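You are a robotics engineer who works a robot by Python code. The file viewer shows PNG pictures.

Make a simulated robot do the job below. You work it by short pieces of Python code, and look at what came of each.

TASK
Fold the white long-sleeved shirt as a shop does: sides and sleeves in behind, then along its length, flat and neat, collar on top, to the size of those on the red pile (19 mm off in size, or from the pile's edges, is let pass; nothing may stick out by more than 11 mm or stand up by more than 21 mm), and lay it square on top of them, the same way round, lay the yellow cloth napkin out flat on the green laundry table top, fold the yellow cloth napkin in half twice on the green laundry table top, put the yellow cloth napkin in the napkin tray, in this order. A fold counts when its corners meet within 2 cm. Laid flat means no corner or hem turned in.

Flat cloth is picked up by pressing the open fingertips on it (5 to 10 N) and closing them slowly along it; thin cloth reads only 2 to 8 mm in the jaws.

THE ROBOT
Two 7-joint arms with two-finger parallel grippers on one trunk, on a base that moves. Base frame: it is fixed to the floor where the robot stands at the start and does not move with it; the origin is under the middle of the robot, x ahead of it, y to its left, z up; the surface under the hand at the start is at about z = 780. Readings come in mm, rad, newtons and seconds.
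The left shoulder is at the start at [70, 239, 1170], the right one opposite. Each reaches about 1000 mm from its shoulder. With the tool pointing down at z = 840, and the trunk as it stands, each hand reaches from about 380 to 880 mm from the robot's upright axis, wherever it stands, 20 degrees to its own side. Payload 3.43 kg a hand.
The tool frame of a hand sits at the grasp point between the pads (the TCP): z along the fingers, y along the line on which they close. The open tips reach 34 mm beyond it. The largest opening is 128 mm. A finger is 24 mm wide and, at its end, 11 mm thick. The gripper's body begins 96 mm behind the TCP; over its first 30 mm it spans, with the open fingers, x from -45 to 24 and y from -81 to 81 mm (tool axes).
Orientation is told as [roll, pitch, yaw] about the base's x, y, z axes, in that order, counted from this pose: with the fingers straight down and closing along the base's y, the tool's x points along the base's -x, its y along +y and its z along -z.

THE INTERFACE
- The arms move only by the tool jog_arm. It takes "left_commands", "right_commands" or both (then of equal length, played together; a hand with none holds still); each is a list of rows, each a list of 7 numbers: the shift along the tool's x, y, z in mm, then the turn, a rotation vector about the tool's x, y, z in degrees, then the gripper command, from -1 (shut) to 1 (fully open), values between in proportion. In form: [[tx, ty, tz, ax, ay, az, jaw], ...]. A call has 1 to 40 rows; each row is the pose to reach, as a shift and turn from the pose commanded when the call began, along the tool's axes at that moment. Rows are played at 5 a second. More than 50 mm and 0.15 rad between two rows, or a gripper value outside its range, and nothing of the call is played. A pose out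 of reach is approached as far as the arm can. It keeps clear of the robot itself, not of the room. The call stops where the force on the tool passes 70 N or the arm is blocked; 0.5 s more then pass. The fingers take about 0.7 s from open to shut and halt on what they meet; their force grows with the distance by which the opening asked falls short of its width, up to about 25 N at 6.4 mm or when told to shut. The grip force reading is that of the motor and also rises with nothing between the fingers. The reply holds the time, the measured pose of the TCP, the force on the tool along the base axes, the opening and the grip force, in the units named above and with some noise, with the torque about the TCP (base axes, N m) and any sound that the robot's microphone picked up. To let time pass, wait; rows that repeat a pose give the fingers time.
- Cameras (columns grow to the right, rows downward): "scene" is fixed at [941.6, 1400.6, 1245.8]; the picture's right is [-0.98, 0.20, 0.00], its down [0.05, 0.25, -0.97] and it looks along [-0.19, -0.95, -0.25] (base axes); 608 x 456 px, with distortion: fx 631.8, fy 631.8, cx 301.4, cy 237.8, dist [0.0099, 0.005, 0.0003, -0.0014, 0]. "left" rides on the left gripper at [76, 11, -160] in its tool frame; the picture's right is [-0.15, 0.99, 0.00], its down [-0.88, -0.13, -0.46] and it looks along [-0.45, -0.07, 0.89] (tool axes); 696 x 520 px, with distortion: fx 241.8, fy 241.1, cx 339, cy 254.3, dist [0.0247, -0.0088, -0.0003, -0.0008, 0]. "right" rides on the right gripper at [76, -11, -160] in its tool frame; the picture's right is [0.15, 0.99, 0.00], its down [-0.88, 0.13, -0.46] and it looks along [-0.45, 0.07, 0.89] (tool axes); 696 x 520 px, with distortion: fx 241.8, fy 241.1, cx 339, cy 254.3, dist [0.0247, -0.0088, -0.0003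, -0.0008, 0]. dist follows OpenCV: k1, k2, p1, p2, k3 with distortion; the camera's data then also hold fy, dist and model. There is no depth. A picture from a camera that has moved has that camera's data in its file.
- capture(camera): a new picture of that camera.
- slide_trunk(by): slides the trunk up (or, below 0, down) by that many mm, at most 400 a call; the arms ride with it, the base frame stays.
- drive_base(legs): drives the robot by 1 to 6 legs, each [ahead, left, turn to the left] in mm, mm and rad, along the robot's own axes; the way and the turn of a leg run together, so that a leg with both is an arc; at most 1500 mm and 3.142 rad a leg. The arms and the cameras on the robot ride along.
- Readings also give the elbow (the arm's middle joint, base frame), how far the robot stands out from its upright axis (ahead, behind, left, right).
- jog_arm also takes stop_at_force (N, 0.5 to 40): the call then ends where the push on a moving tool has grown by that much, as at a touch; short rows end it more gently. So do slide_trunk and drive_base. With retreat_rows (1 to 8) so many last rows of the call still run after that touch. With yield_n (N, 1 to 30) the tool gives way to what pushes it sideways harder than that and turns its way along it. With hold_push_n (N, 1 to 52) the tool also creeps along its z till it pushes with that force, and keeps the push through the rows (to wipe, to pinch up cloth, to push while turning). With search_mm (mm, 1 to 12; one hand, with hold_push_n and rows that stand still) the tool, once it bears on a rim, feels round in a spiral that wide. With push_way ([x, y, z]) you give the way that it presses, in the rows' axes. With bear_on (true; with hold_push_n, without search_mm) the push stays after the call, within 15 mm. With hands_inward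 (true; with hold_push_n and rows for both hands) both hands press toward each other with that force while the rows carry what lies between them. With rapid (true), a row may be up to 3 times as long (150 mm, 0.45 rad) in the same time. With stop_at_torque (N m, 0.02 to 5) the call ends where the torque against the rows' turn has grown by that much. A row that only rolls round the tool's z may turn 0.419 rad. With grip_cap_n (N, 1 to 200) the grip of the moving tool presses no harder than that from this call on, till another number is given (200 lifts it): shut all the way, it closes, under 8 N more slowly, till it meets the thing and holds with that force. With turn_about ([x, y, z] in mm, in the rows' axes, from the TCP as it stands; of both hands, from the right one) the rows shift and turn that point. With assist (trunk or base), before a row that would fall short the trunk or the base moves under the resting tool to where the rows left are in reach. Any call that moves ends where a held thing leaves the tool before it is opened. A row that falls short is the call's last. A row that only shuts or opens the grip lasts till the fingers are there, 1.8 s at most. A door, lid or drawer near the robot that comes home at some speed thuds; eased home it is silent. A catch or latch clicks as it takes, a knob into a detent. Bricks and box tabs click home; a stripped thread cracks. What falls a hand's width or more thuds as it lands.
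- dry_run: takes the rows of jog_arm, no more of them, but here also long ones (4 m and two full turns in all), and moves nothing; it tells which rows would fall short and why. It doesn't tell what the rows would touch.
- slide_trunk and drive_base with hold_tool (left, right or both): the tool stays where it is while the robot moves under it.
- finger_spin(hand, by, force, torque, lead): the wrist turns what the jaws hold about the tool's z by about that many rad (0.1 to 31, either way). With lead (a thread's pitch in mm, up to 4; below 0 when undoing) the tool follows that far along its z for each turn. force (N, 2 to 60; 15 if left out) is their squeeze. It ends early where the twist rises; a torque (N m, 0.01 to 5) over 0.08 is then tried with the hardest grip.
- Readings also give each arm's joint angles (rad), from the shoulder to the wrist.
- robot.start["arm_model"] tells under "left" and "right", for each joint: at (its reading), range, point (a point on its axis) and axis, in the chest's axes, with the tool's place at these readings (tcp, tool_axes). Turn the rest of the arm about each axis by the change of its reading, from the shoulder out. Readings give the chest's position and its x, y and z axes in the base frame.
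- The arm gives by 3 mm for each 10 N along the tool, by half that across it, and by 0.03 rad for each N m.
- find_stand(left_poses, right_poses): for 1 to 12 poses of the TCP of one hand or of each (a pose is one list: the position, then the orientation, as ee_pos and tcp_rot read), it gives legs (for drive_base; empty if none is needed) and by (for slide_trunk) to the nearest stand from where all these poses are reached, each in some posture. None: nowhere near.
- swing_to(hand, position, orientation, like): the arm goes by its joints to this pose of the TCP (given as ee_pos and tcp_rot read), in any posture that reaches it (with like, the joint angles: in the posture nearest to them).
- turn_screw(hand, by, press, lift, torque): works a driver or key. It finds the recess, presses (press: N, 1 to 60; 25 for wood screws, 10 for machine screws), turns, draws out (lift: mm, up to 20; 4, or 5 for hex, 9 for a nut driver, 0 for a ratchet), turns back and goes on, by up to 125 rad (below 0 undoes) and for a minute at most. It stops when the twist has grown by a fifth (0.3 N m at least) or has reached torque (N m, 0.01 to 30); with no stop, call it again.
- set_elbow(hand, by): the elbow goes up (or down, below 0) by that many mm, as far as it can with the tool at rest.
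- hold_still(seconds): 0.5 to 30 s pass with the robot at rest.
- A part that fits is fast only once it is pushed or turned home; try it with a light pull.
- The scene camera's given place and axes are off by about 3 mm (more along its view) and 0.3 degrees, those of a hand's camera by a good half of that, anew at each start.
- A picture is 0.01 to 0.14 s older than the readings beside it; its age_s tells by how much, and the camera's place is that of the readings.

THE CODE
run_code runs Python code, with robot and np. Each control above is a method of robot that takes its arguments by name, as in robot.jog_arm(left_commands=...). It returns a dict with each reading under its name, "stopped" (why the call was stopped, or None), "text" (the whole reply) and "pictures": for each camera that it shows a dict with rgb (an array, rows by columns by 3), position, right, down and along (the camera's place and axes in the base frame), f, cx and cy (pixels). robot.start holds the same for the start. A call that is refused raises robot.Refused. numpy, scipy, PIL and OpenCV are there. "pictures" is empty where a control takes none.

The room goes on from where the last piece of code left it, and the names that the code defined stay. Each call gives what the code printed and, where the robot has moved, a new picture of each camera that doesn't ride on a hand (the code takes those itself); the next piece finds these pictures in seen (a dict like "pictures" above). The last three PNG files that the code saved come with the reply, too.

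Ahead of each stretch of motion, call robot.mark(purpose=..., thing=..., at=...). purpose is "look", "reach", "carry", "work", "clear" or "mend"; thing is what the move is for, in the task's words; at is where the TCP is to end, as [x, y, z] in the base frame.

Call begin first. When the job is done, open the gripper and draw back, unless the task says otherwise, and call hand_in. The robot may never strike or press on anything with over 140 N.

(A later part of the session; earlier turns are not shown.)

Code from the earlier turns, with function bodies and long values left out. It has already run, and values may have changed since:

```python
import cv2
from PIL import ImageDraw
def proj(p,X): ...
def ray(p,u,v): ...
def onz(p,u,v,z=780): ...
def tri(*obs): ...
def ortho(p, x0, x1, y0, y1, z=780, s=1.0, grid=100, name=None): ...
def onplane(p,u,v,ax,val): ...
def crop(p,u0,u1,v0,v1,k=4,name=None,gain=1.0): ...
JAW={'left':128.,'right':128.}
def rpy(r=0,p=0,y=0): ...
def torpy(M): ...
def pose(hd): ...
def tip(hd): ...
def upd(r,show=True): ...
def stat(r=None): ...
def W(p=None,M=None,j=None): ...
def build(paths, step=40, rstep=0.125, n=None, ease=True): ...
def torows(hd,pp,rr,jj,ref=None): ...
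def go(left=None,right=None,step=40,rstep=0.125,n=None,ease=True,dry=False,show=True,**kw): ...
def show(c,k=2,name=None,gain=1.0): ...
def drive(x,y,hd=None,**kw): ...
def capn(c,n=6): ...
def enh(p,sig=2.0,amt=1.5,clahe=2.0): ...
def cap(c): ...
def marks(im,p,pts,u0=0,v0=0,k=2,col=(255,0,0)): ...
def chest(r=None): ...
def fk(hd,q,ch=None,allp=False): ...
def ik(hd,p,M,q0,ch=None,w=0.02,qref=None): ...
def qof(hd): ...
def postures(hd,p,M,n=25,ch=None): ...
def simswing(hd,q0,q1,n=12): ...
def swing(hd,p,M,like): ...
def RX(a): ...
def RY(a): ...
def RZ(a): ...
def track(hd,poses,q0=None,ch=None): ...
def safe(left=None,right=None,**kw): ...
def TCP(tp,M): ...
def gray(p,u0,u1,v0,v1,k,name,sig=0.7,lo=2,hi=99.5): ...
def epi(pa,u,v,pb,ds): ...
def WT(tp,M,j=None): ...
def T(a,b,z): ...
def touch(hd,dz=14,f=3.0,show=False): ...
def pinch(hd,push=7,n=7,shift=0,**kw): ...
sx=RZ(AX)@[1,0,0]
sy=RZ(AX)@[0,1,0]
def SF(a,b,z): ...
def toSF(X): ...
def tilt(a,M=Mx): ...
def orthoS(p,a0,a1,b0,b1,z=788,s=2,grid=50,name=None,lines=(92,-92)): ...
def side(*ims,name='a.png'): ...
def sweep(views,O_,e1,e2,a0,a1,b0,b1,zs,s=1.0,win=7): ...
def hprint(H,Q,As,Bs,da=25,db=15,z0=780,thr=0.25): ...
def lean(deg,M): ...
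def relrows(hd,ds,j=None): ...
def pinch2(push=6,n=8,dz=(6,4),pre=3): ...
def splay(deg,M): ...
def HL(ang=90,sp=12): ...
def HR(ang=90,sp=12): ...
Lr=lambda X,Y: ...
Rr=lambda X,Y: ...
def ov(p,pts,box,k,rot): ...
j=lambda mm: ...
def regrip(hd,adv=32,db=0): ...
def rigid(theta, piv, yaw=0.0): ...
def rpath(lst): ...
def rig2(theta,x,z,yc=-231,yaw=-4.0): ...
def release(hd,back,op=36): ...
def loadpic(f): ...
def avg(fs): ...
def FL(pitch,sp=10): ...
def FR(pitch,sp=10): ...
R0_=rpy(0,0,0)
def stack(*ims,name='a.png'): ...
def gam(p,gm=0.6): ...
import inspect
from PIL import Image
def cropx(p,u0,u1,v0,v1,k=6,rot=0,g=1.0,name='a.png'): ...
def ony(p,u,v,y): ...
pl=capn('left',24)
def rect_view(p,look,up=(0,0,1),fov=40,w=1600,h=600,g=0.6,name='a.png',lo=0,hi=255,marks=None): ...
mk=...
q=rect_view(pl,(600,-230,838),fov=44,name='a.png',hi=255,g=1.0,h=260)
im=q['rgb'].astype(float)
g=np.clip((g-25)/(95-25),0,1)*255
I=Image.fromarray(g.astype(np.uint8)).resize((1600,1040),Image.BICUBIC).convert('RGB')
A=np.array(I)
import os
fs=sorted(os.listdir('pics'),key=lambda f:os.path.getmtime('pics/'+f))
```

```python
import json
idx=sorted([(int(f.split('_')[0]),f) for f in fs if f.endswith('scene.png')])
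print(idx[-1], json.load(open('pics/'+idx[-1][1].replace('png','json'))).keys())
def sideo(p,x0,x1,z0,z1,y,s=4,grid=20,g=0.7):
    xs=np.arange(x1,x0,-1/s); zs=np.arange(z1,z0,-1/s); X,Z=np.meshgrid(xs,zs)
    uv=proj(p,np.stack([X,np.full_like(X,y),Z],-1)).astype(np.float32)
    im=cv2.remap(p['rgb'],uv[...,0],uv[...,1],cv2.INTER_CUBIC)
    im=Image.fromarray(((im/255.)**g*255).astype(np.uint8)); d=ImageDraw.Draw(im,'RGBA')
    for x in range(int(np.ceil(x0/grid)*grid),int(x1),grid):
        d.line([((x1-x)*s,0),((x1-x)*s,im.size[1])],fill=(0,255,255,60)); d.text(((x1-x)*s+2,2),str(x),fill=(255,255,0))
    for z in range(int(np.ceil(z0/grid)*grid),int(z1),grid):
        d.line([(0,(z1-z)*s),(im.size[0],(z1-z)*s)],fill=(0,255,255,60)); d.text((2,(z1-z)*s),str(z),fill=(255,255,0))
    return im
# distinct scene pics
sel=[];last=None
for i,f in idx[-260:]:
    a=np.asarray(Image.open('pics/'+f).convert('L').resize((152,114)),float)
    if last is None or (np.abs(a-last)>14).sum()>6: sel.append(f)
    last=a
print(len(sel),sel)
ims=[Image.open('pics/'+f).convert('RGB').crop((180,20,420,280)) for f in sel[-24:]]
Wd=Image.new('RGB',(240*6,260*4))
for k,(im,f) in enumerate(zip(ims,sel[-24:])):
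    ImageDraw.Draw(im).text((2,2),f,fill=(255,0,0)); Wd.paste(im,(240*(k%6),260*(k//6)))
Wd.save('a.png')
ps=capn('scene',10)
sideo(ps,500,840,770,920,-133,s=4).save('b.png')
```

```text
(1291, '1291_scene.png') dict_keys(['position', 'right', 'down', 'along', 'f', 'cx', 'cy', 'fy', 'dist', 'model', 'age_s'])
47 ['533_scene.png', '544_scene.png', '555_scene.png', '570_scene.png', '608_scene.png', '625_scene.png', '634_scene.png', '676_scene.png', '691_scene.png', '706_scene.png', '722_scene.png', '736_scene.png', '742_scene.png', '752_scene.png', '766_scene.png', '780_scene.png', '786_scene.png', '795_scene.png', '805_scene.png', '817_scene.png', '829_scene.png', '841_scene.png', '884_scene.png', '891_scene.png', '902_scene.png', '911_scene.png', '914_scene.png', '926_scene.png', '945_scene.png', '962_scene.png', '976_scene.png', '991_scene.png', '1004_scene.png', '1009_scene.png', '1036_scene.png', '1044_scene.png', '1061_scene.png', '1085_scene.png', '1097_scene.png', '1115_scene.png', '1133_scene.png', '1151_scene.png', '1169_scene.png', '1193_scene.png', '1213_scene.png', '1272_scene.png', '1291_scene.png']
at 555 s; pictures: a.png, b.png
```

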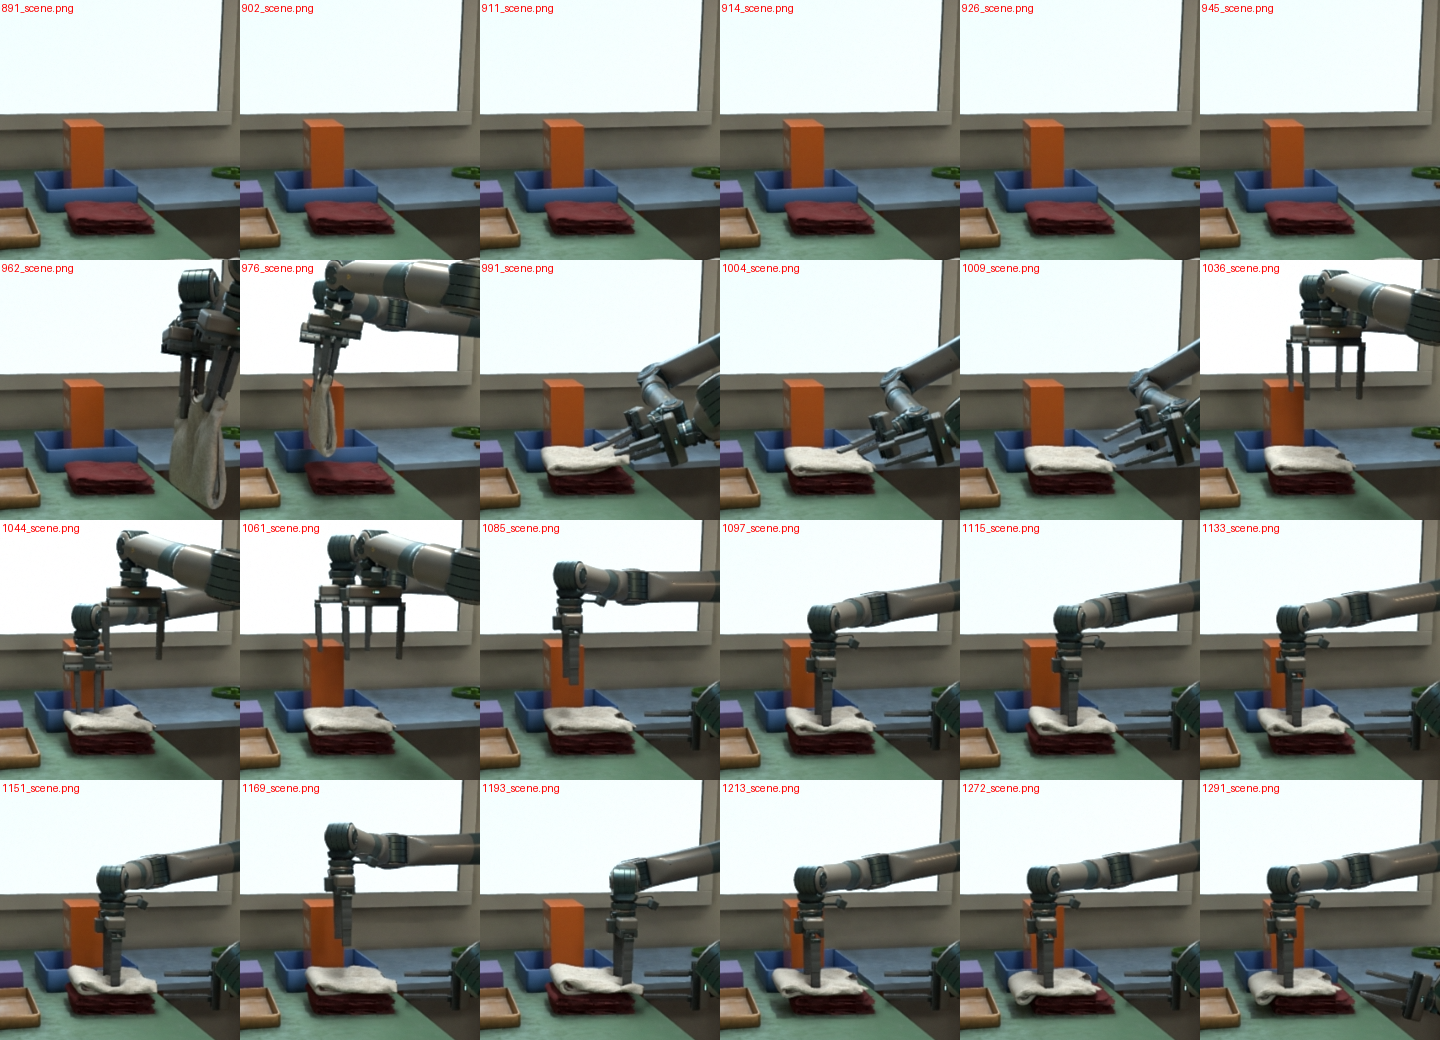

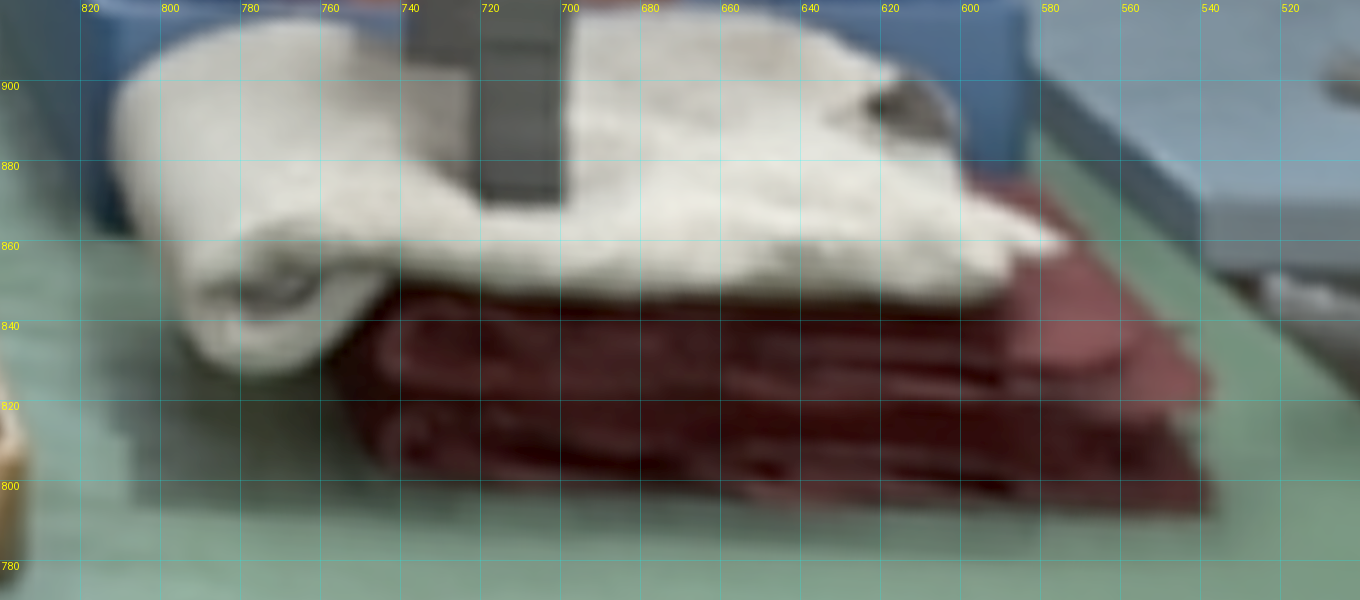

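```python
ims=[Image.open('pics/'+f).convert('RGB').crop((60,150,600,440)).resize((378,203)) for f in sel[10:30]]
Wd=Image.new('RGB',(378*4,203*5))
for k,(im,f) in enumerate(zip(ims,sel[10:30])):
    ImageDraw.Draw(im).text((2,2),f,fill=(255,0,0)); Wd.paste(im,(378*(k%4),203*(k//4)))
Wd.save('a.png')
```

```text
at 555 s; pictures: a.png
```

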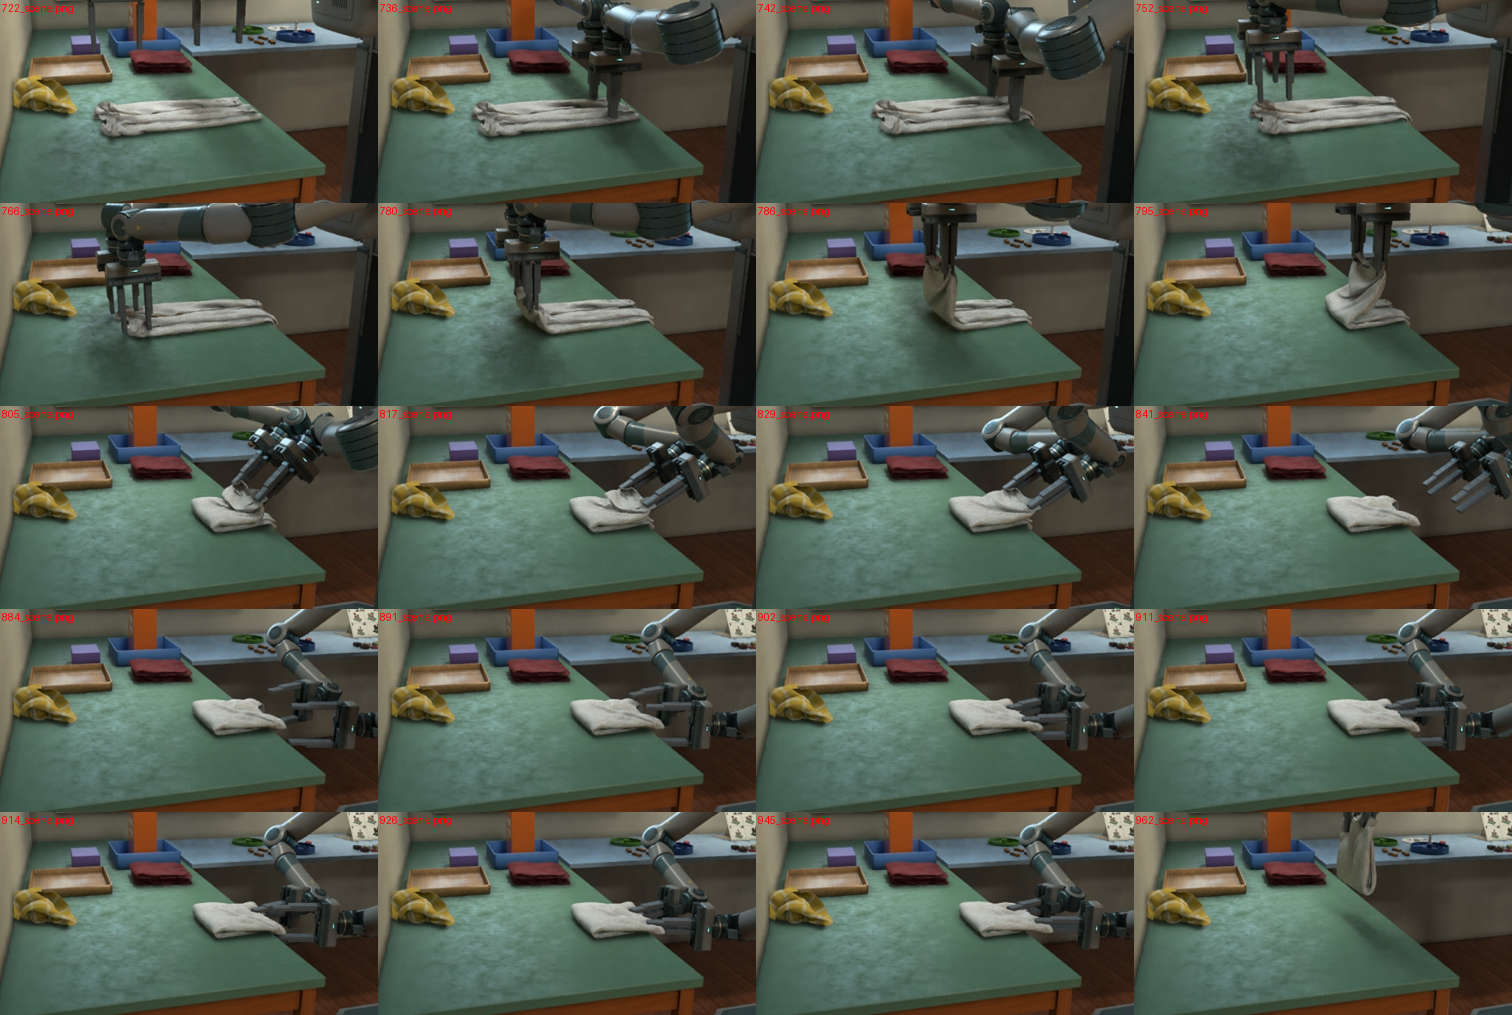

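```python
near=[f for f in fs if f.endswith('.png') and 708<=int(f.split('_')[0])<=722]; print(sorted(near))
L_=loadpic(sorted([f for f in near if 'left' in f])[-1]); R_=loadpic(sorted([f for f in near if 'right' in f])[-1])
a=ortho(L_,400,940,120,420,z=790,s=2,grid=50); b=ortho(R_,400,940,120,420,z=790,s=2,grid=50)
side(a,b,name='a.png'); print(L_['position'],R_['position'])
```

```text
['708_scene.png', '709_scene.png', '710_left.png', '711_left.png', '712_left.png', '713_left.png', '714_scene.png', '718_right.png', '719_right.png', '720_right.png', '721_right.png', '722_scene.png']
[868.1 304.9 998.5] [ 588.5  190.4 1171.5]
at 555 s; pictures: a.png
```

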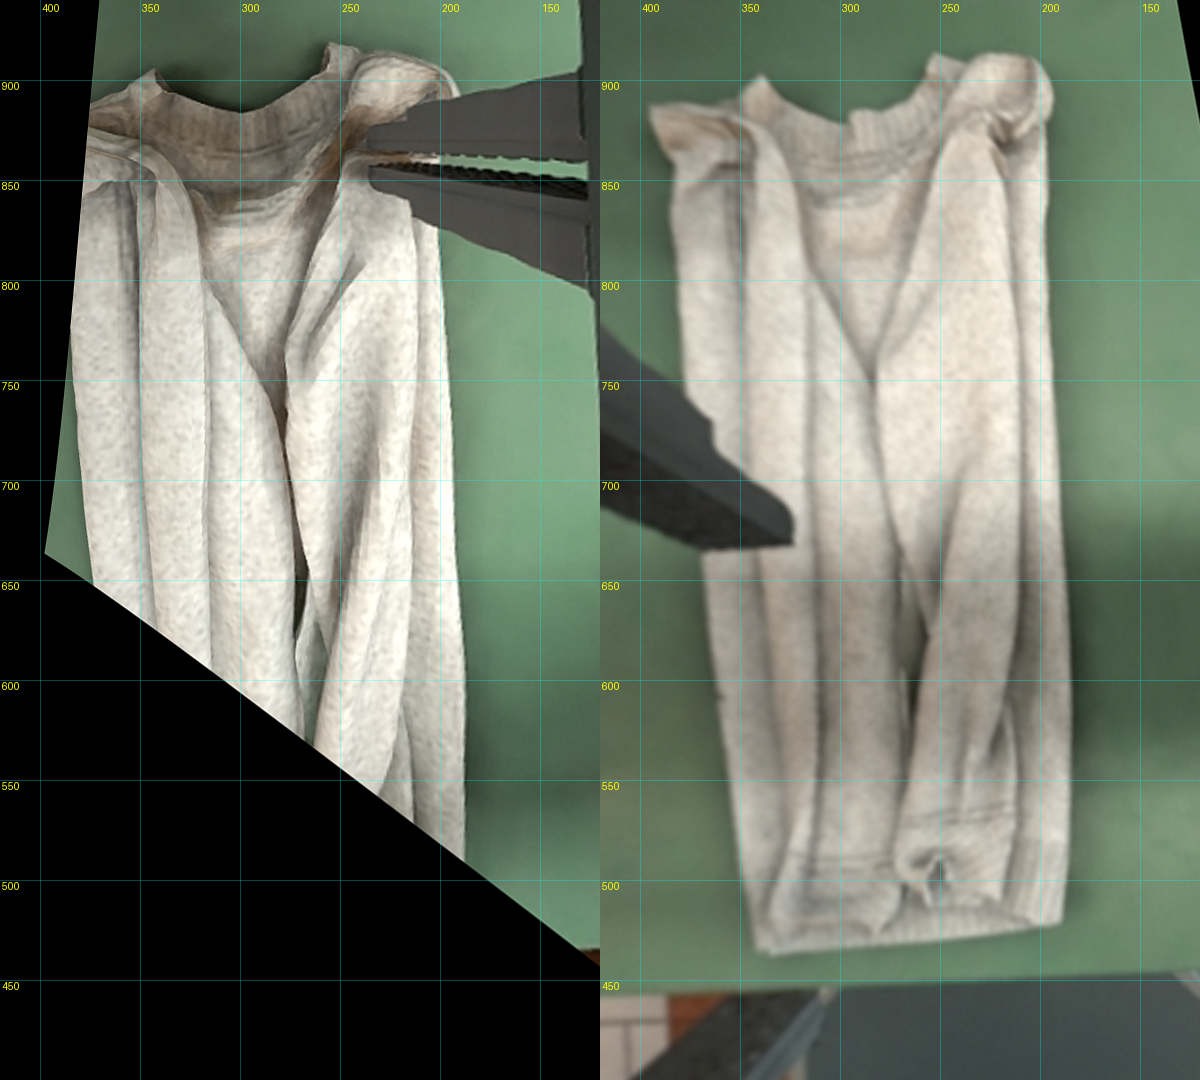

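```python
robot.mark(purpose='mend',thing='white long-sleeved shirt',at=[700,-232,905])
go(right=[WT([706,-231,878],R0_,116),WT([700,-232,884],R0_,42),WT([700,-232,874],R0_,42)],step=14)
pr=capn('right',6); ps=capn('scene',8)
sideo(ps,500,840,770,920,-133,s=4).save('b.png')
ortho(pr,500,720,-370,-90,z=855,s=4,grid=20,name='a.png')
```

```text
t 556.9 stopped: None base [-28.9, -184.1, -0.028] chestz 1202.7
  left [461.8, -212.5, 835.2] [104.1, 3.8, -100.6] F [-0.4, -0.8, -0.7] open 50.7 gf 0.0 elb [357.8, 119.5, 907.8]
  right [702.9, -235.1, 904.6] [0.2, -0.2, 0.1] F [-0.1, -0.4, 0.2] open 42.1 gf 0.1 elb [456.5, -476.2, 1133.1]
  > right joints allow a turn about the tool's z of: [2.094, -3.84]
at 557 s; pictures: scene, b.png, a.png
```

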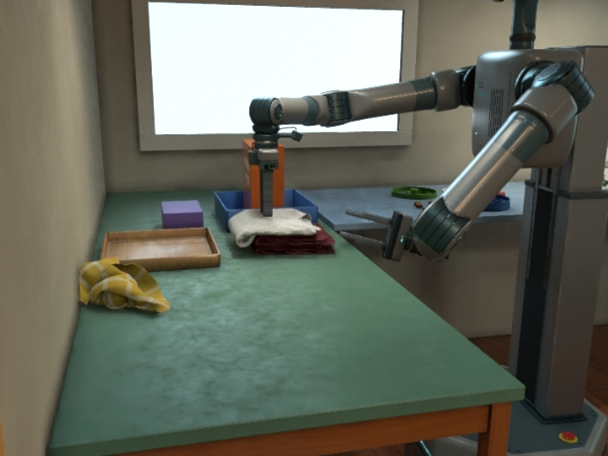

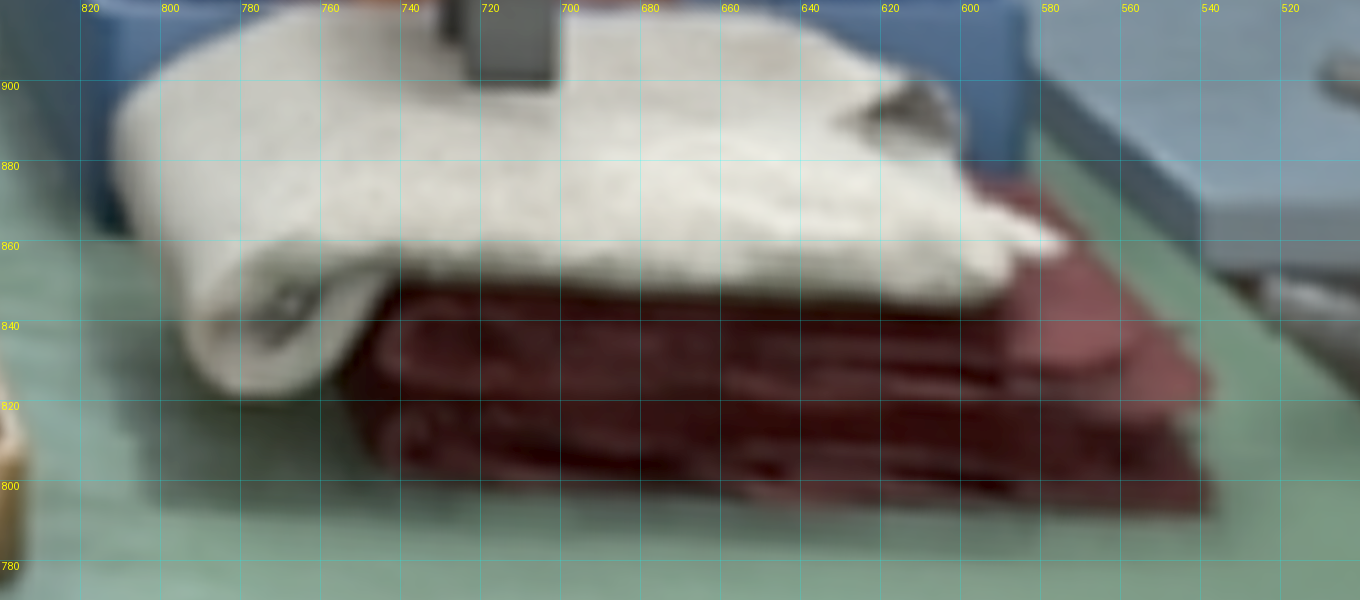

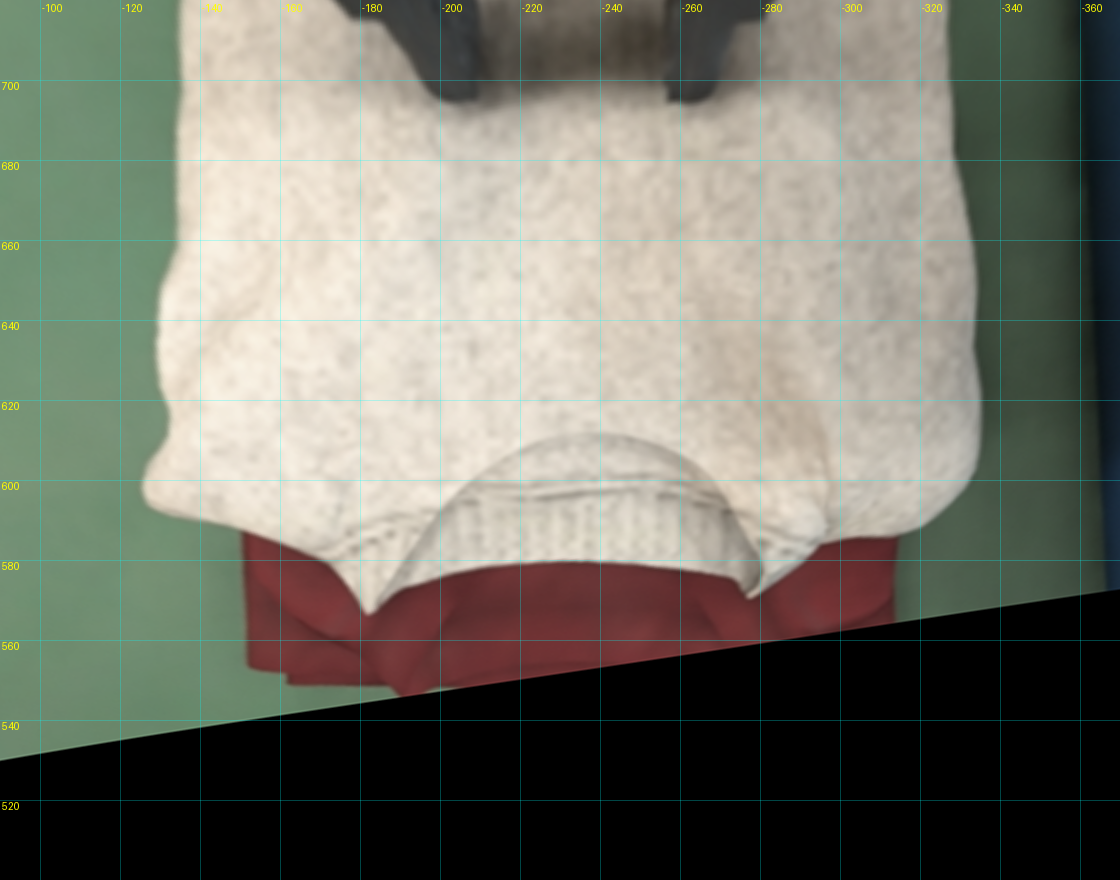

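```python
j0=42
rows=[[0,0,5,0,0,0,j0/64-1],[0,0,9,0,0,0,j0/64-1]]+[[0,0,10,0,0,0,j0/64-1]]*4+[[0,0,10,0,0,0,j0*(1-i/8)/64-1] for i in range(1,9)]
rows.append(rows[-1])
r=upd(robot.jog_arm(right_commands=rows,hold_push_n=2.5)); JAW['right']=0.
print(tip('right'))
pr=capn('right',6); ps=capn('scene',8); pl=capn('left',6)
sideo(ps,500,840,770,920,-133,s=4).save('b.png')
ortho(pr,520,780,-370,-90,z=855,s=4,grid=20,name='a.png')
q=rect_view(pl,(620,-230,845),fov=50,name='c.png',hi=230,g=0.7)
```

```text
t 562.9 stopped: None base [-28.9, -184.1, -0.028] chestz 1202.7
  left [461.7, -212.5, 835.2] [104.1, 3.8, -100.6] F [0.4, -0.6, 0.3] open 50.7 gf 0.0 elb [357.8, 119.5, 907.8]
  right [703.0, -233.1, 883.6] [0.0, 0.1, -0.1] F [1.0, -0.3, 2.0] open 2.2 gf 25.0 elb [457.8, -469.3, 1124.6]
  > right joints allow a turn about the tool's z of: [2.443, -3.84]
[ 703.  -233.1  849.6]
at 563 s; pictures: scene, b.png, a.png, c.png
```

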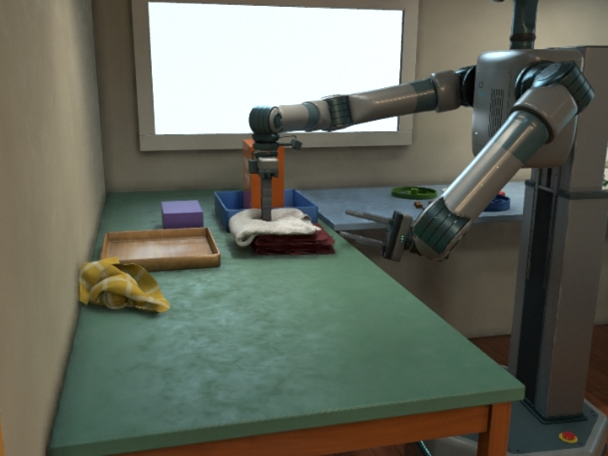

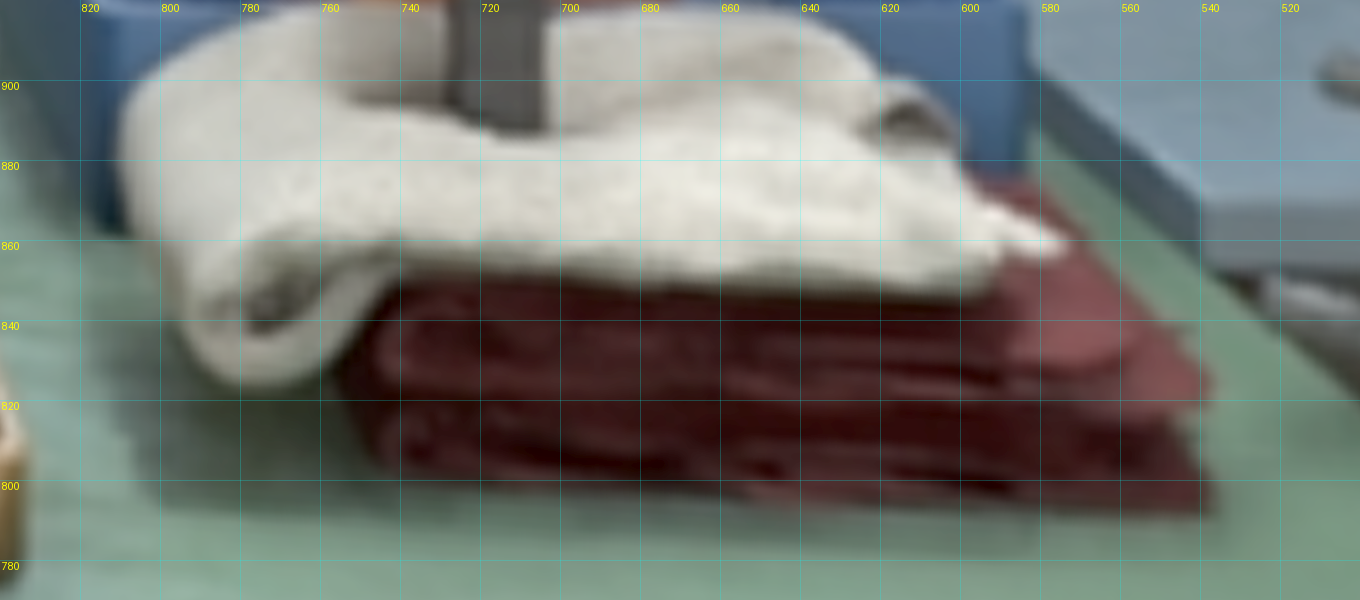

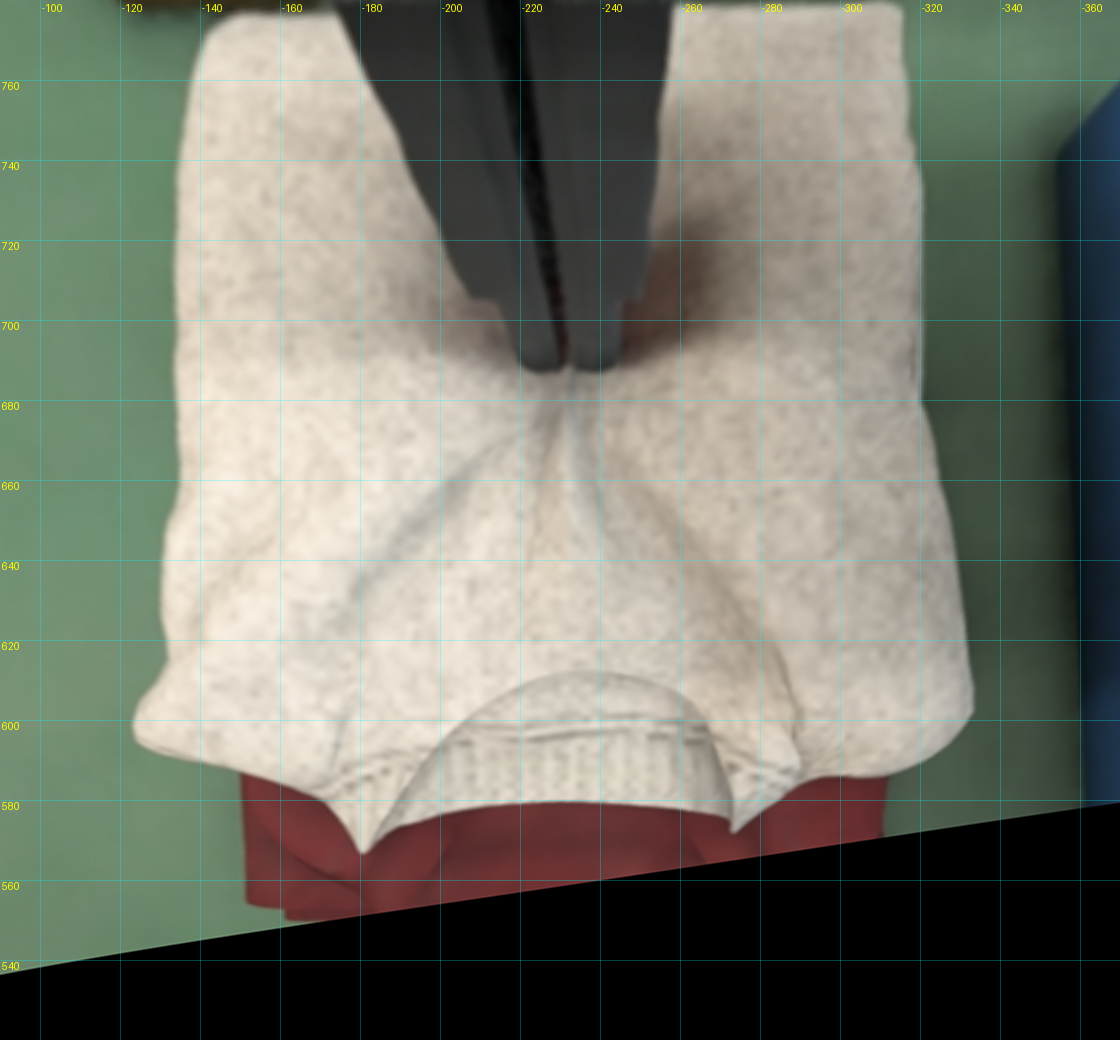

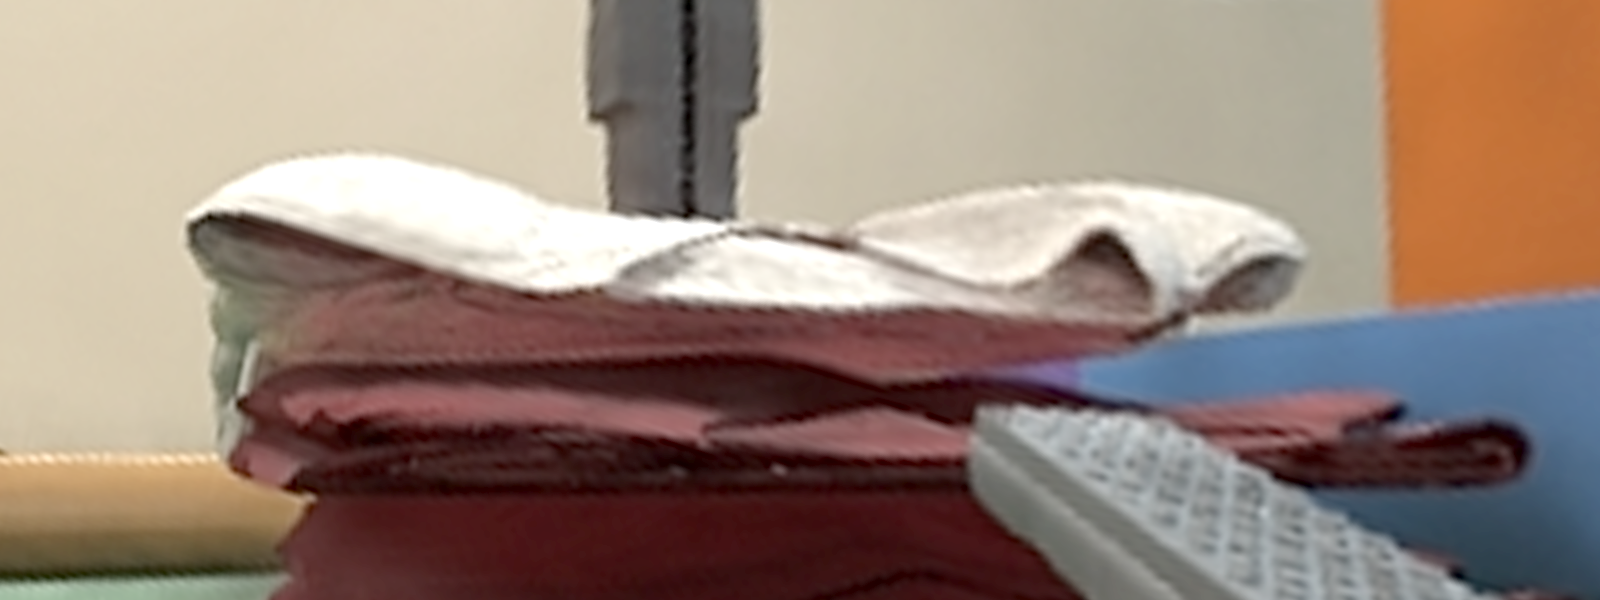

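```python
go(right=[WT([703,-233,868],R0_,0),WT([709,-233,881],R0_,0),WT([724,-233,883],R0_,0)],step=8)
def look3(x0=520,x1=800):
    global pr,ps,pl,q
    pr=capn('right',6); ps=capn('scene',8); pl=capn('left',6)
    sideo(ps,500,860,770,940,-133,s=4).save('b.png')
    ortho(pr,x0,x1,-370,-90,z=850,s=4,grid=20,name='a.png')
    q=rect_view(pl,(620,-230,845),fov=50,name='c.png',hi=230,g=0.7)
look3()
```

```text
t 565.3 stopped: None base [-28.9, -184.1, -0.028] chestz 1202.7
  left [461.7, -212.4, 835.2] [104.1, 3.8, -100.6] F [-0.1, -0.4, -0.2] open 50.7 gf 0.1 elb [357.8, 119.5, 907.8]
  right [724.0, -233.7, 915.0] [-0.1, -0.2, 0.1] F [1.1, 0.2, -0.5] open 2.2 gf 25.1 elb [462.1, -454.0, 1143.2]
  > right joints allow a turn about the tool's z of: [2.269, -3.665]
at 565 s; pictures: scene, b.png, a.png, c.png
```

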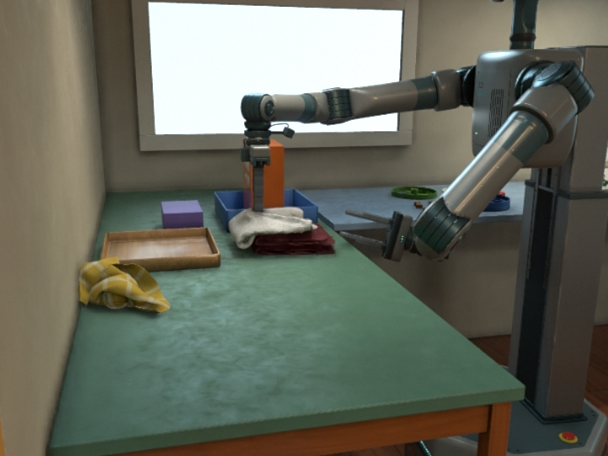

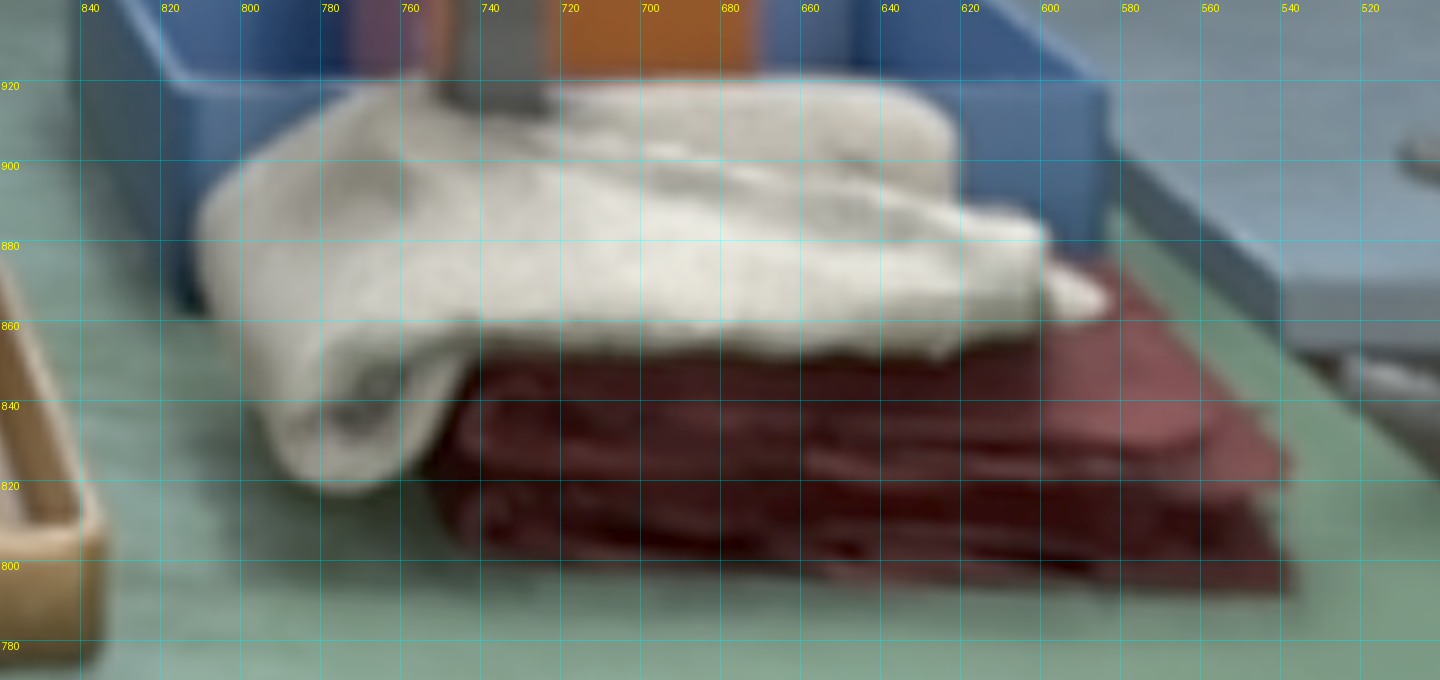

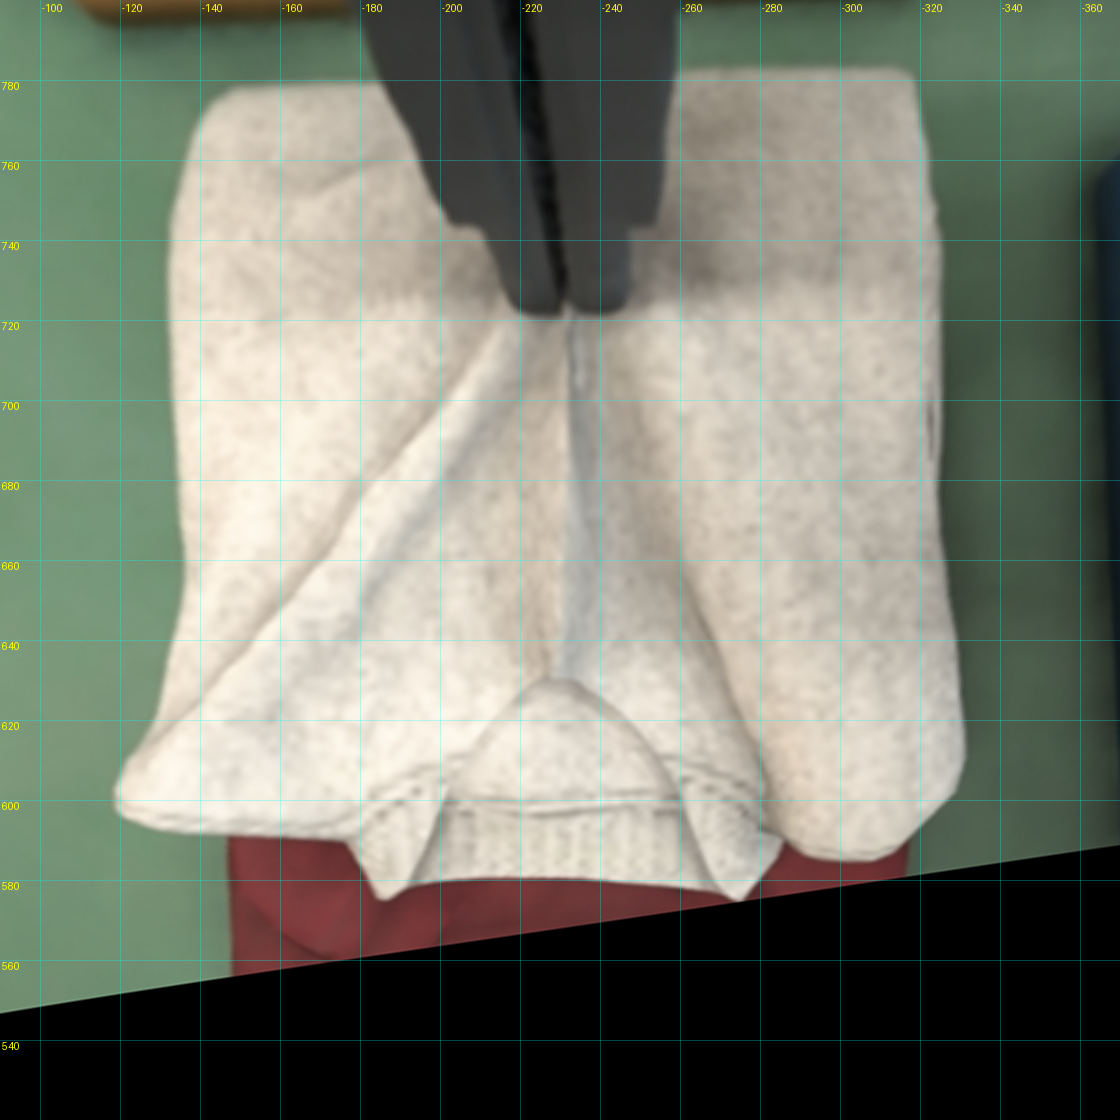

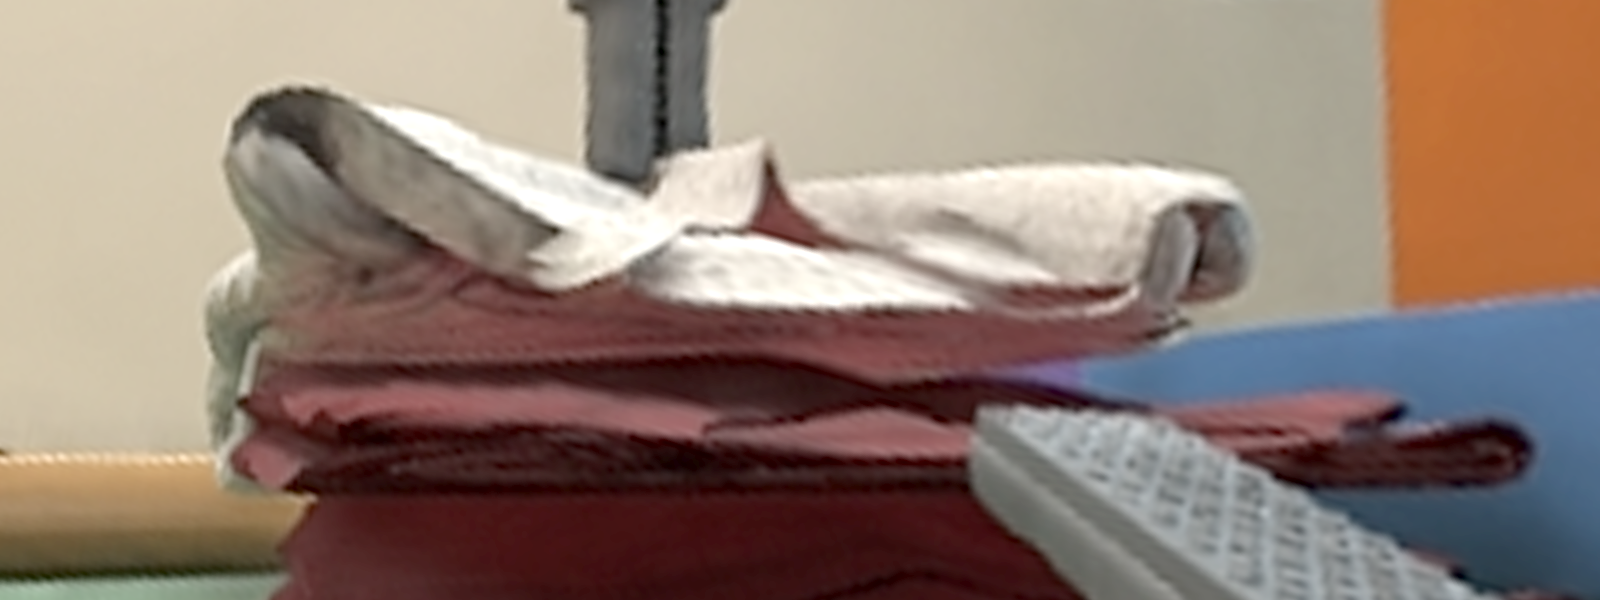

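```python
ims=[]
for f in ['1061_scene.png','1097_scene.png','1115_scene.png','1133_scene.png','1151_scene.png','1169_scene.png','1193_scene.png','1213_scene.png']:
    i=int(f.split('_')[0]); p_=loadpic(f)
    grp=[g for j,g in idx if i<=j<=i+8]
    A=[np.asarray(Image.open('pics/'+g).convert('RGB'),float) for g in grp]
    A=[a for a in A if np.abs(a-A[0]).mean()<4]
    p_['rgb']=np.mean(A,0).astype(np.uint8)
    im=sideo(p_,480,820,800,920,-133,s=2.3); ImageDraw.Draw(im).text((300,260),f,fill=(255,255,255)); ims.append(im)
w,h=ims[0].size; Wd=Image.new('RGB',(2*w,4*h))
for k,im in enumerate(ims): Wd.paste(im,(w*(k//4),h*(k%4)))
Wd.save('a.png')
```

```text
at 565 s; pictures: a.png
```

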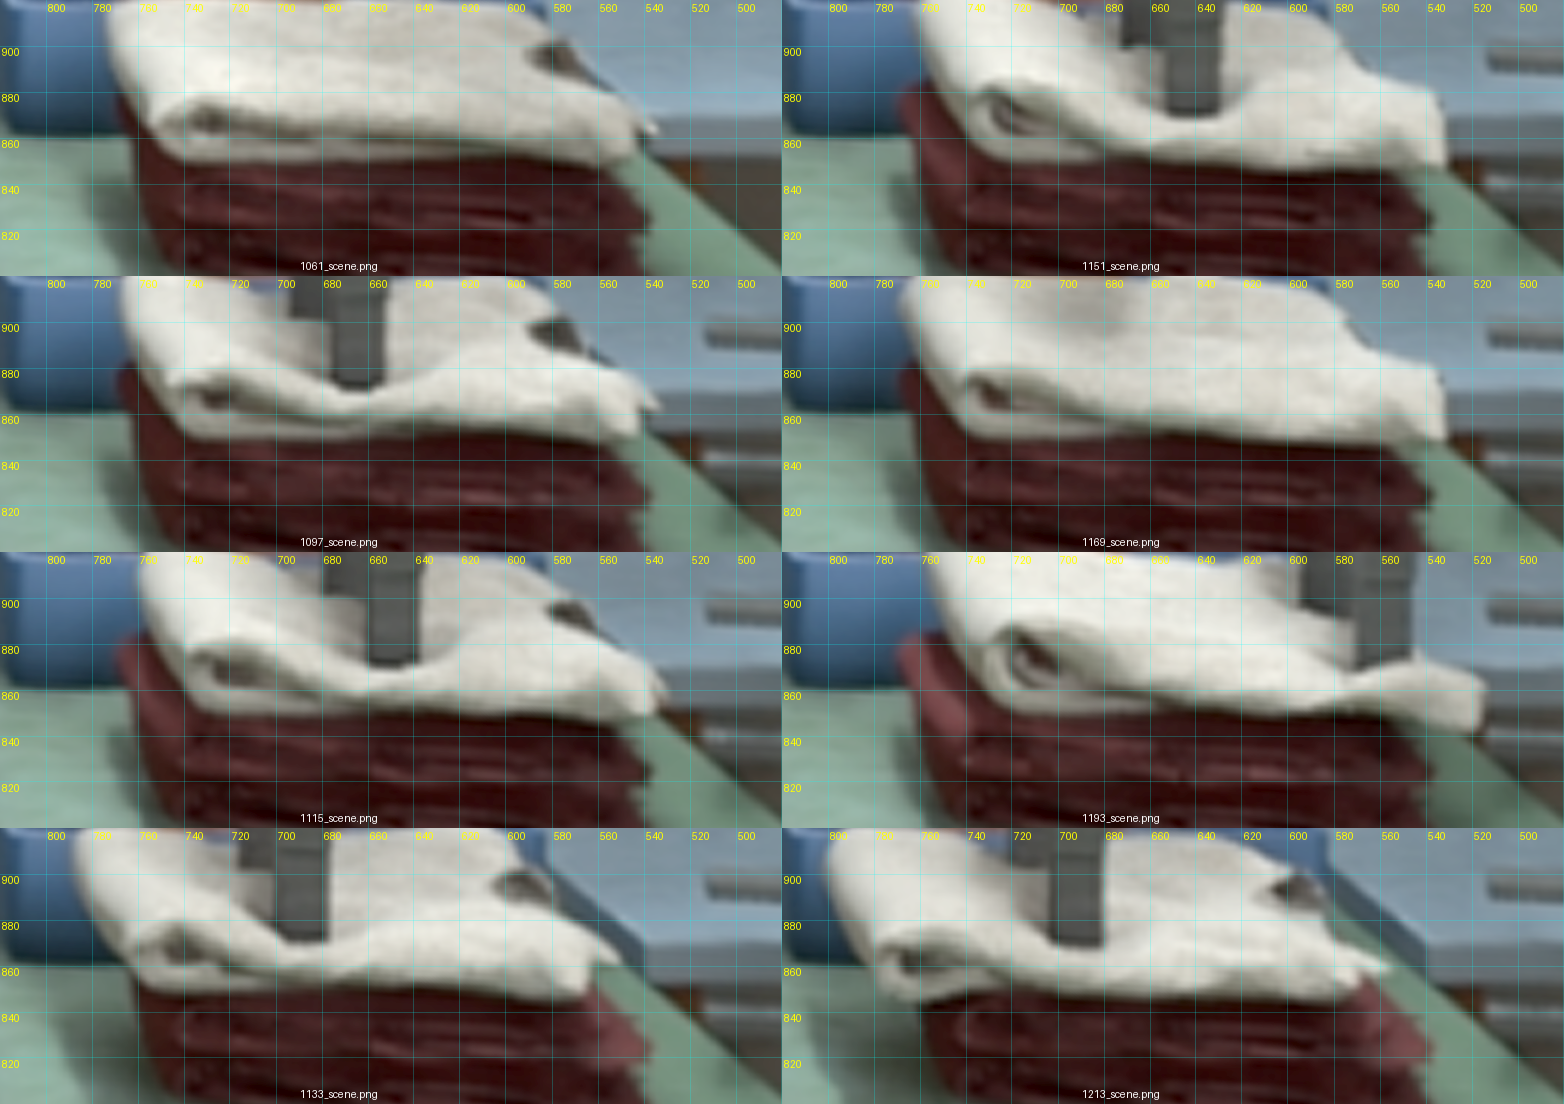

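```python
go(right=[WT([708,-233,880],R0_,0),WT([701,-233,868],R0_,0),WT([700,-233,854],R0_,0)],step=10,show=False)
go(right=[WT([700,-233,853],R0_,20),WT([700,-233,853],R0_,42),WT([700,-232,876],R0_,48),WT([697,-231,878],R0_,116),WT([697,-231,868],R0_,116)],step=10)
look3()
```

```text
t 569.0 stopped: None base [-28.9, -184.1, -0.028] chestz 1204.1
  left [461.8, -212.5, 835.1] [104.1, 3.8, -100.6] F [-0.4, 0.7, -0.1] open 50.7 gf 0.0 elb [355.2, 120.3, 912.7]
  right [695.6, -231.5, 902.2] [0.1, -0.1, 0.2] F [0.7, -0.8, -0.2] open 116.5 gf 0.2 elb [457.0, -474.3, 1128.6]
  > right joints allow a turn about the tool's z of: [2.094, -3.84]
at 570 s; pictures: scene, b.png, a.png, c.png
```

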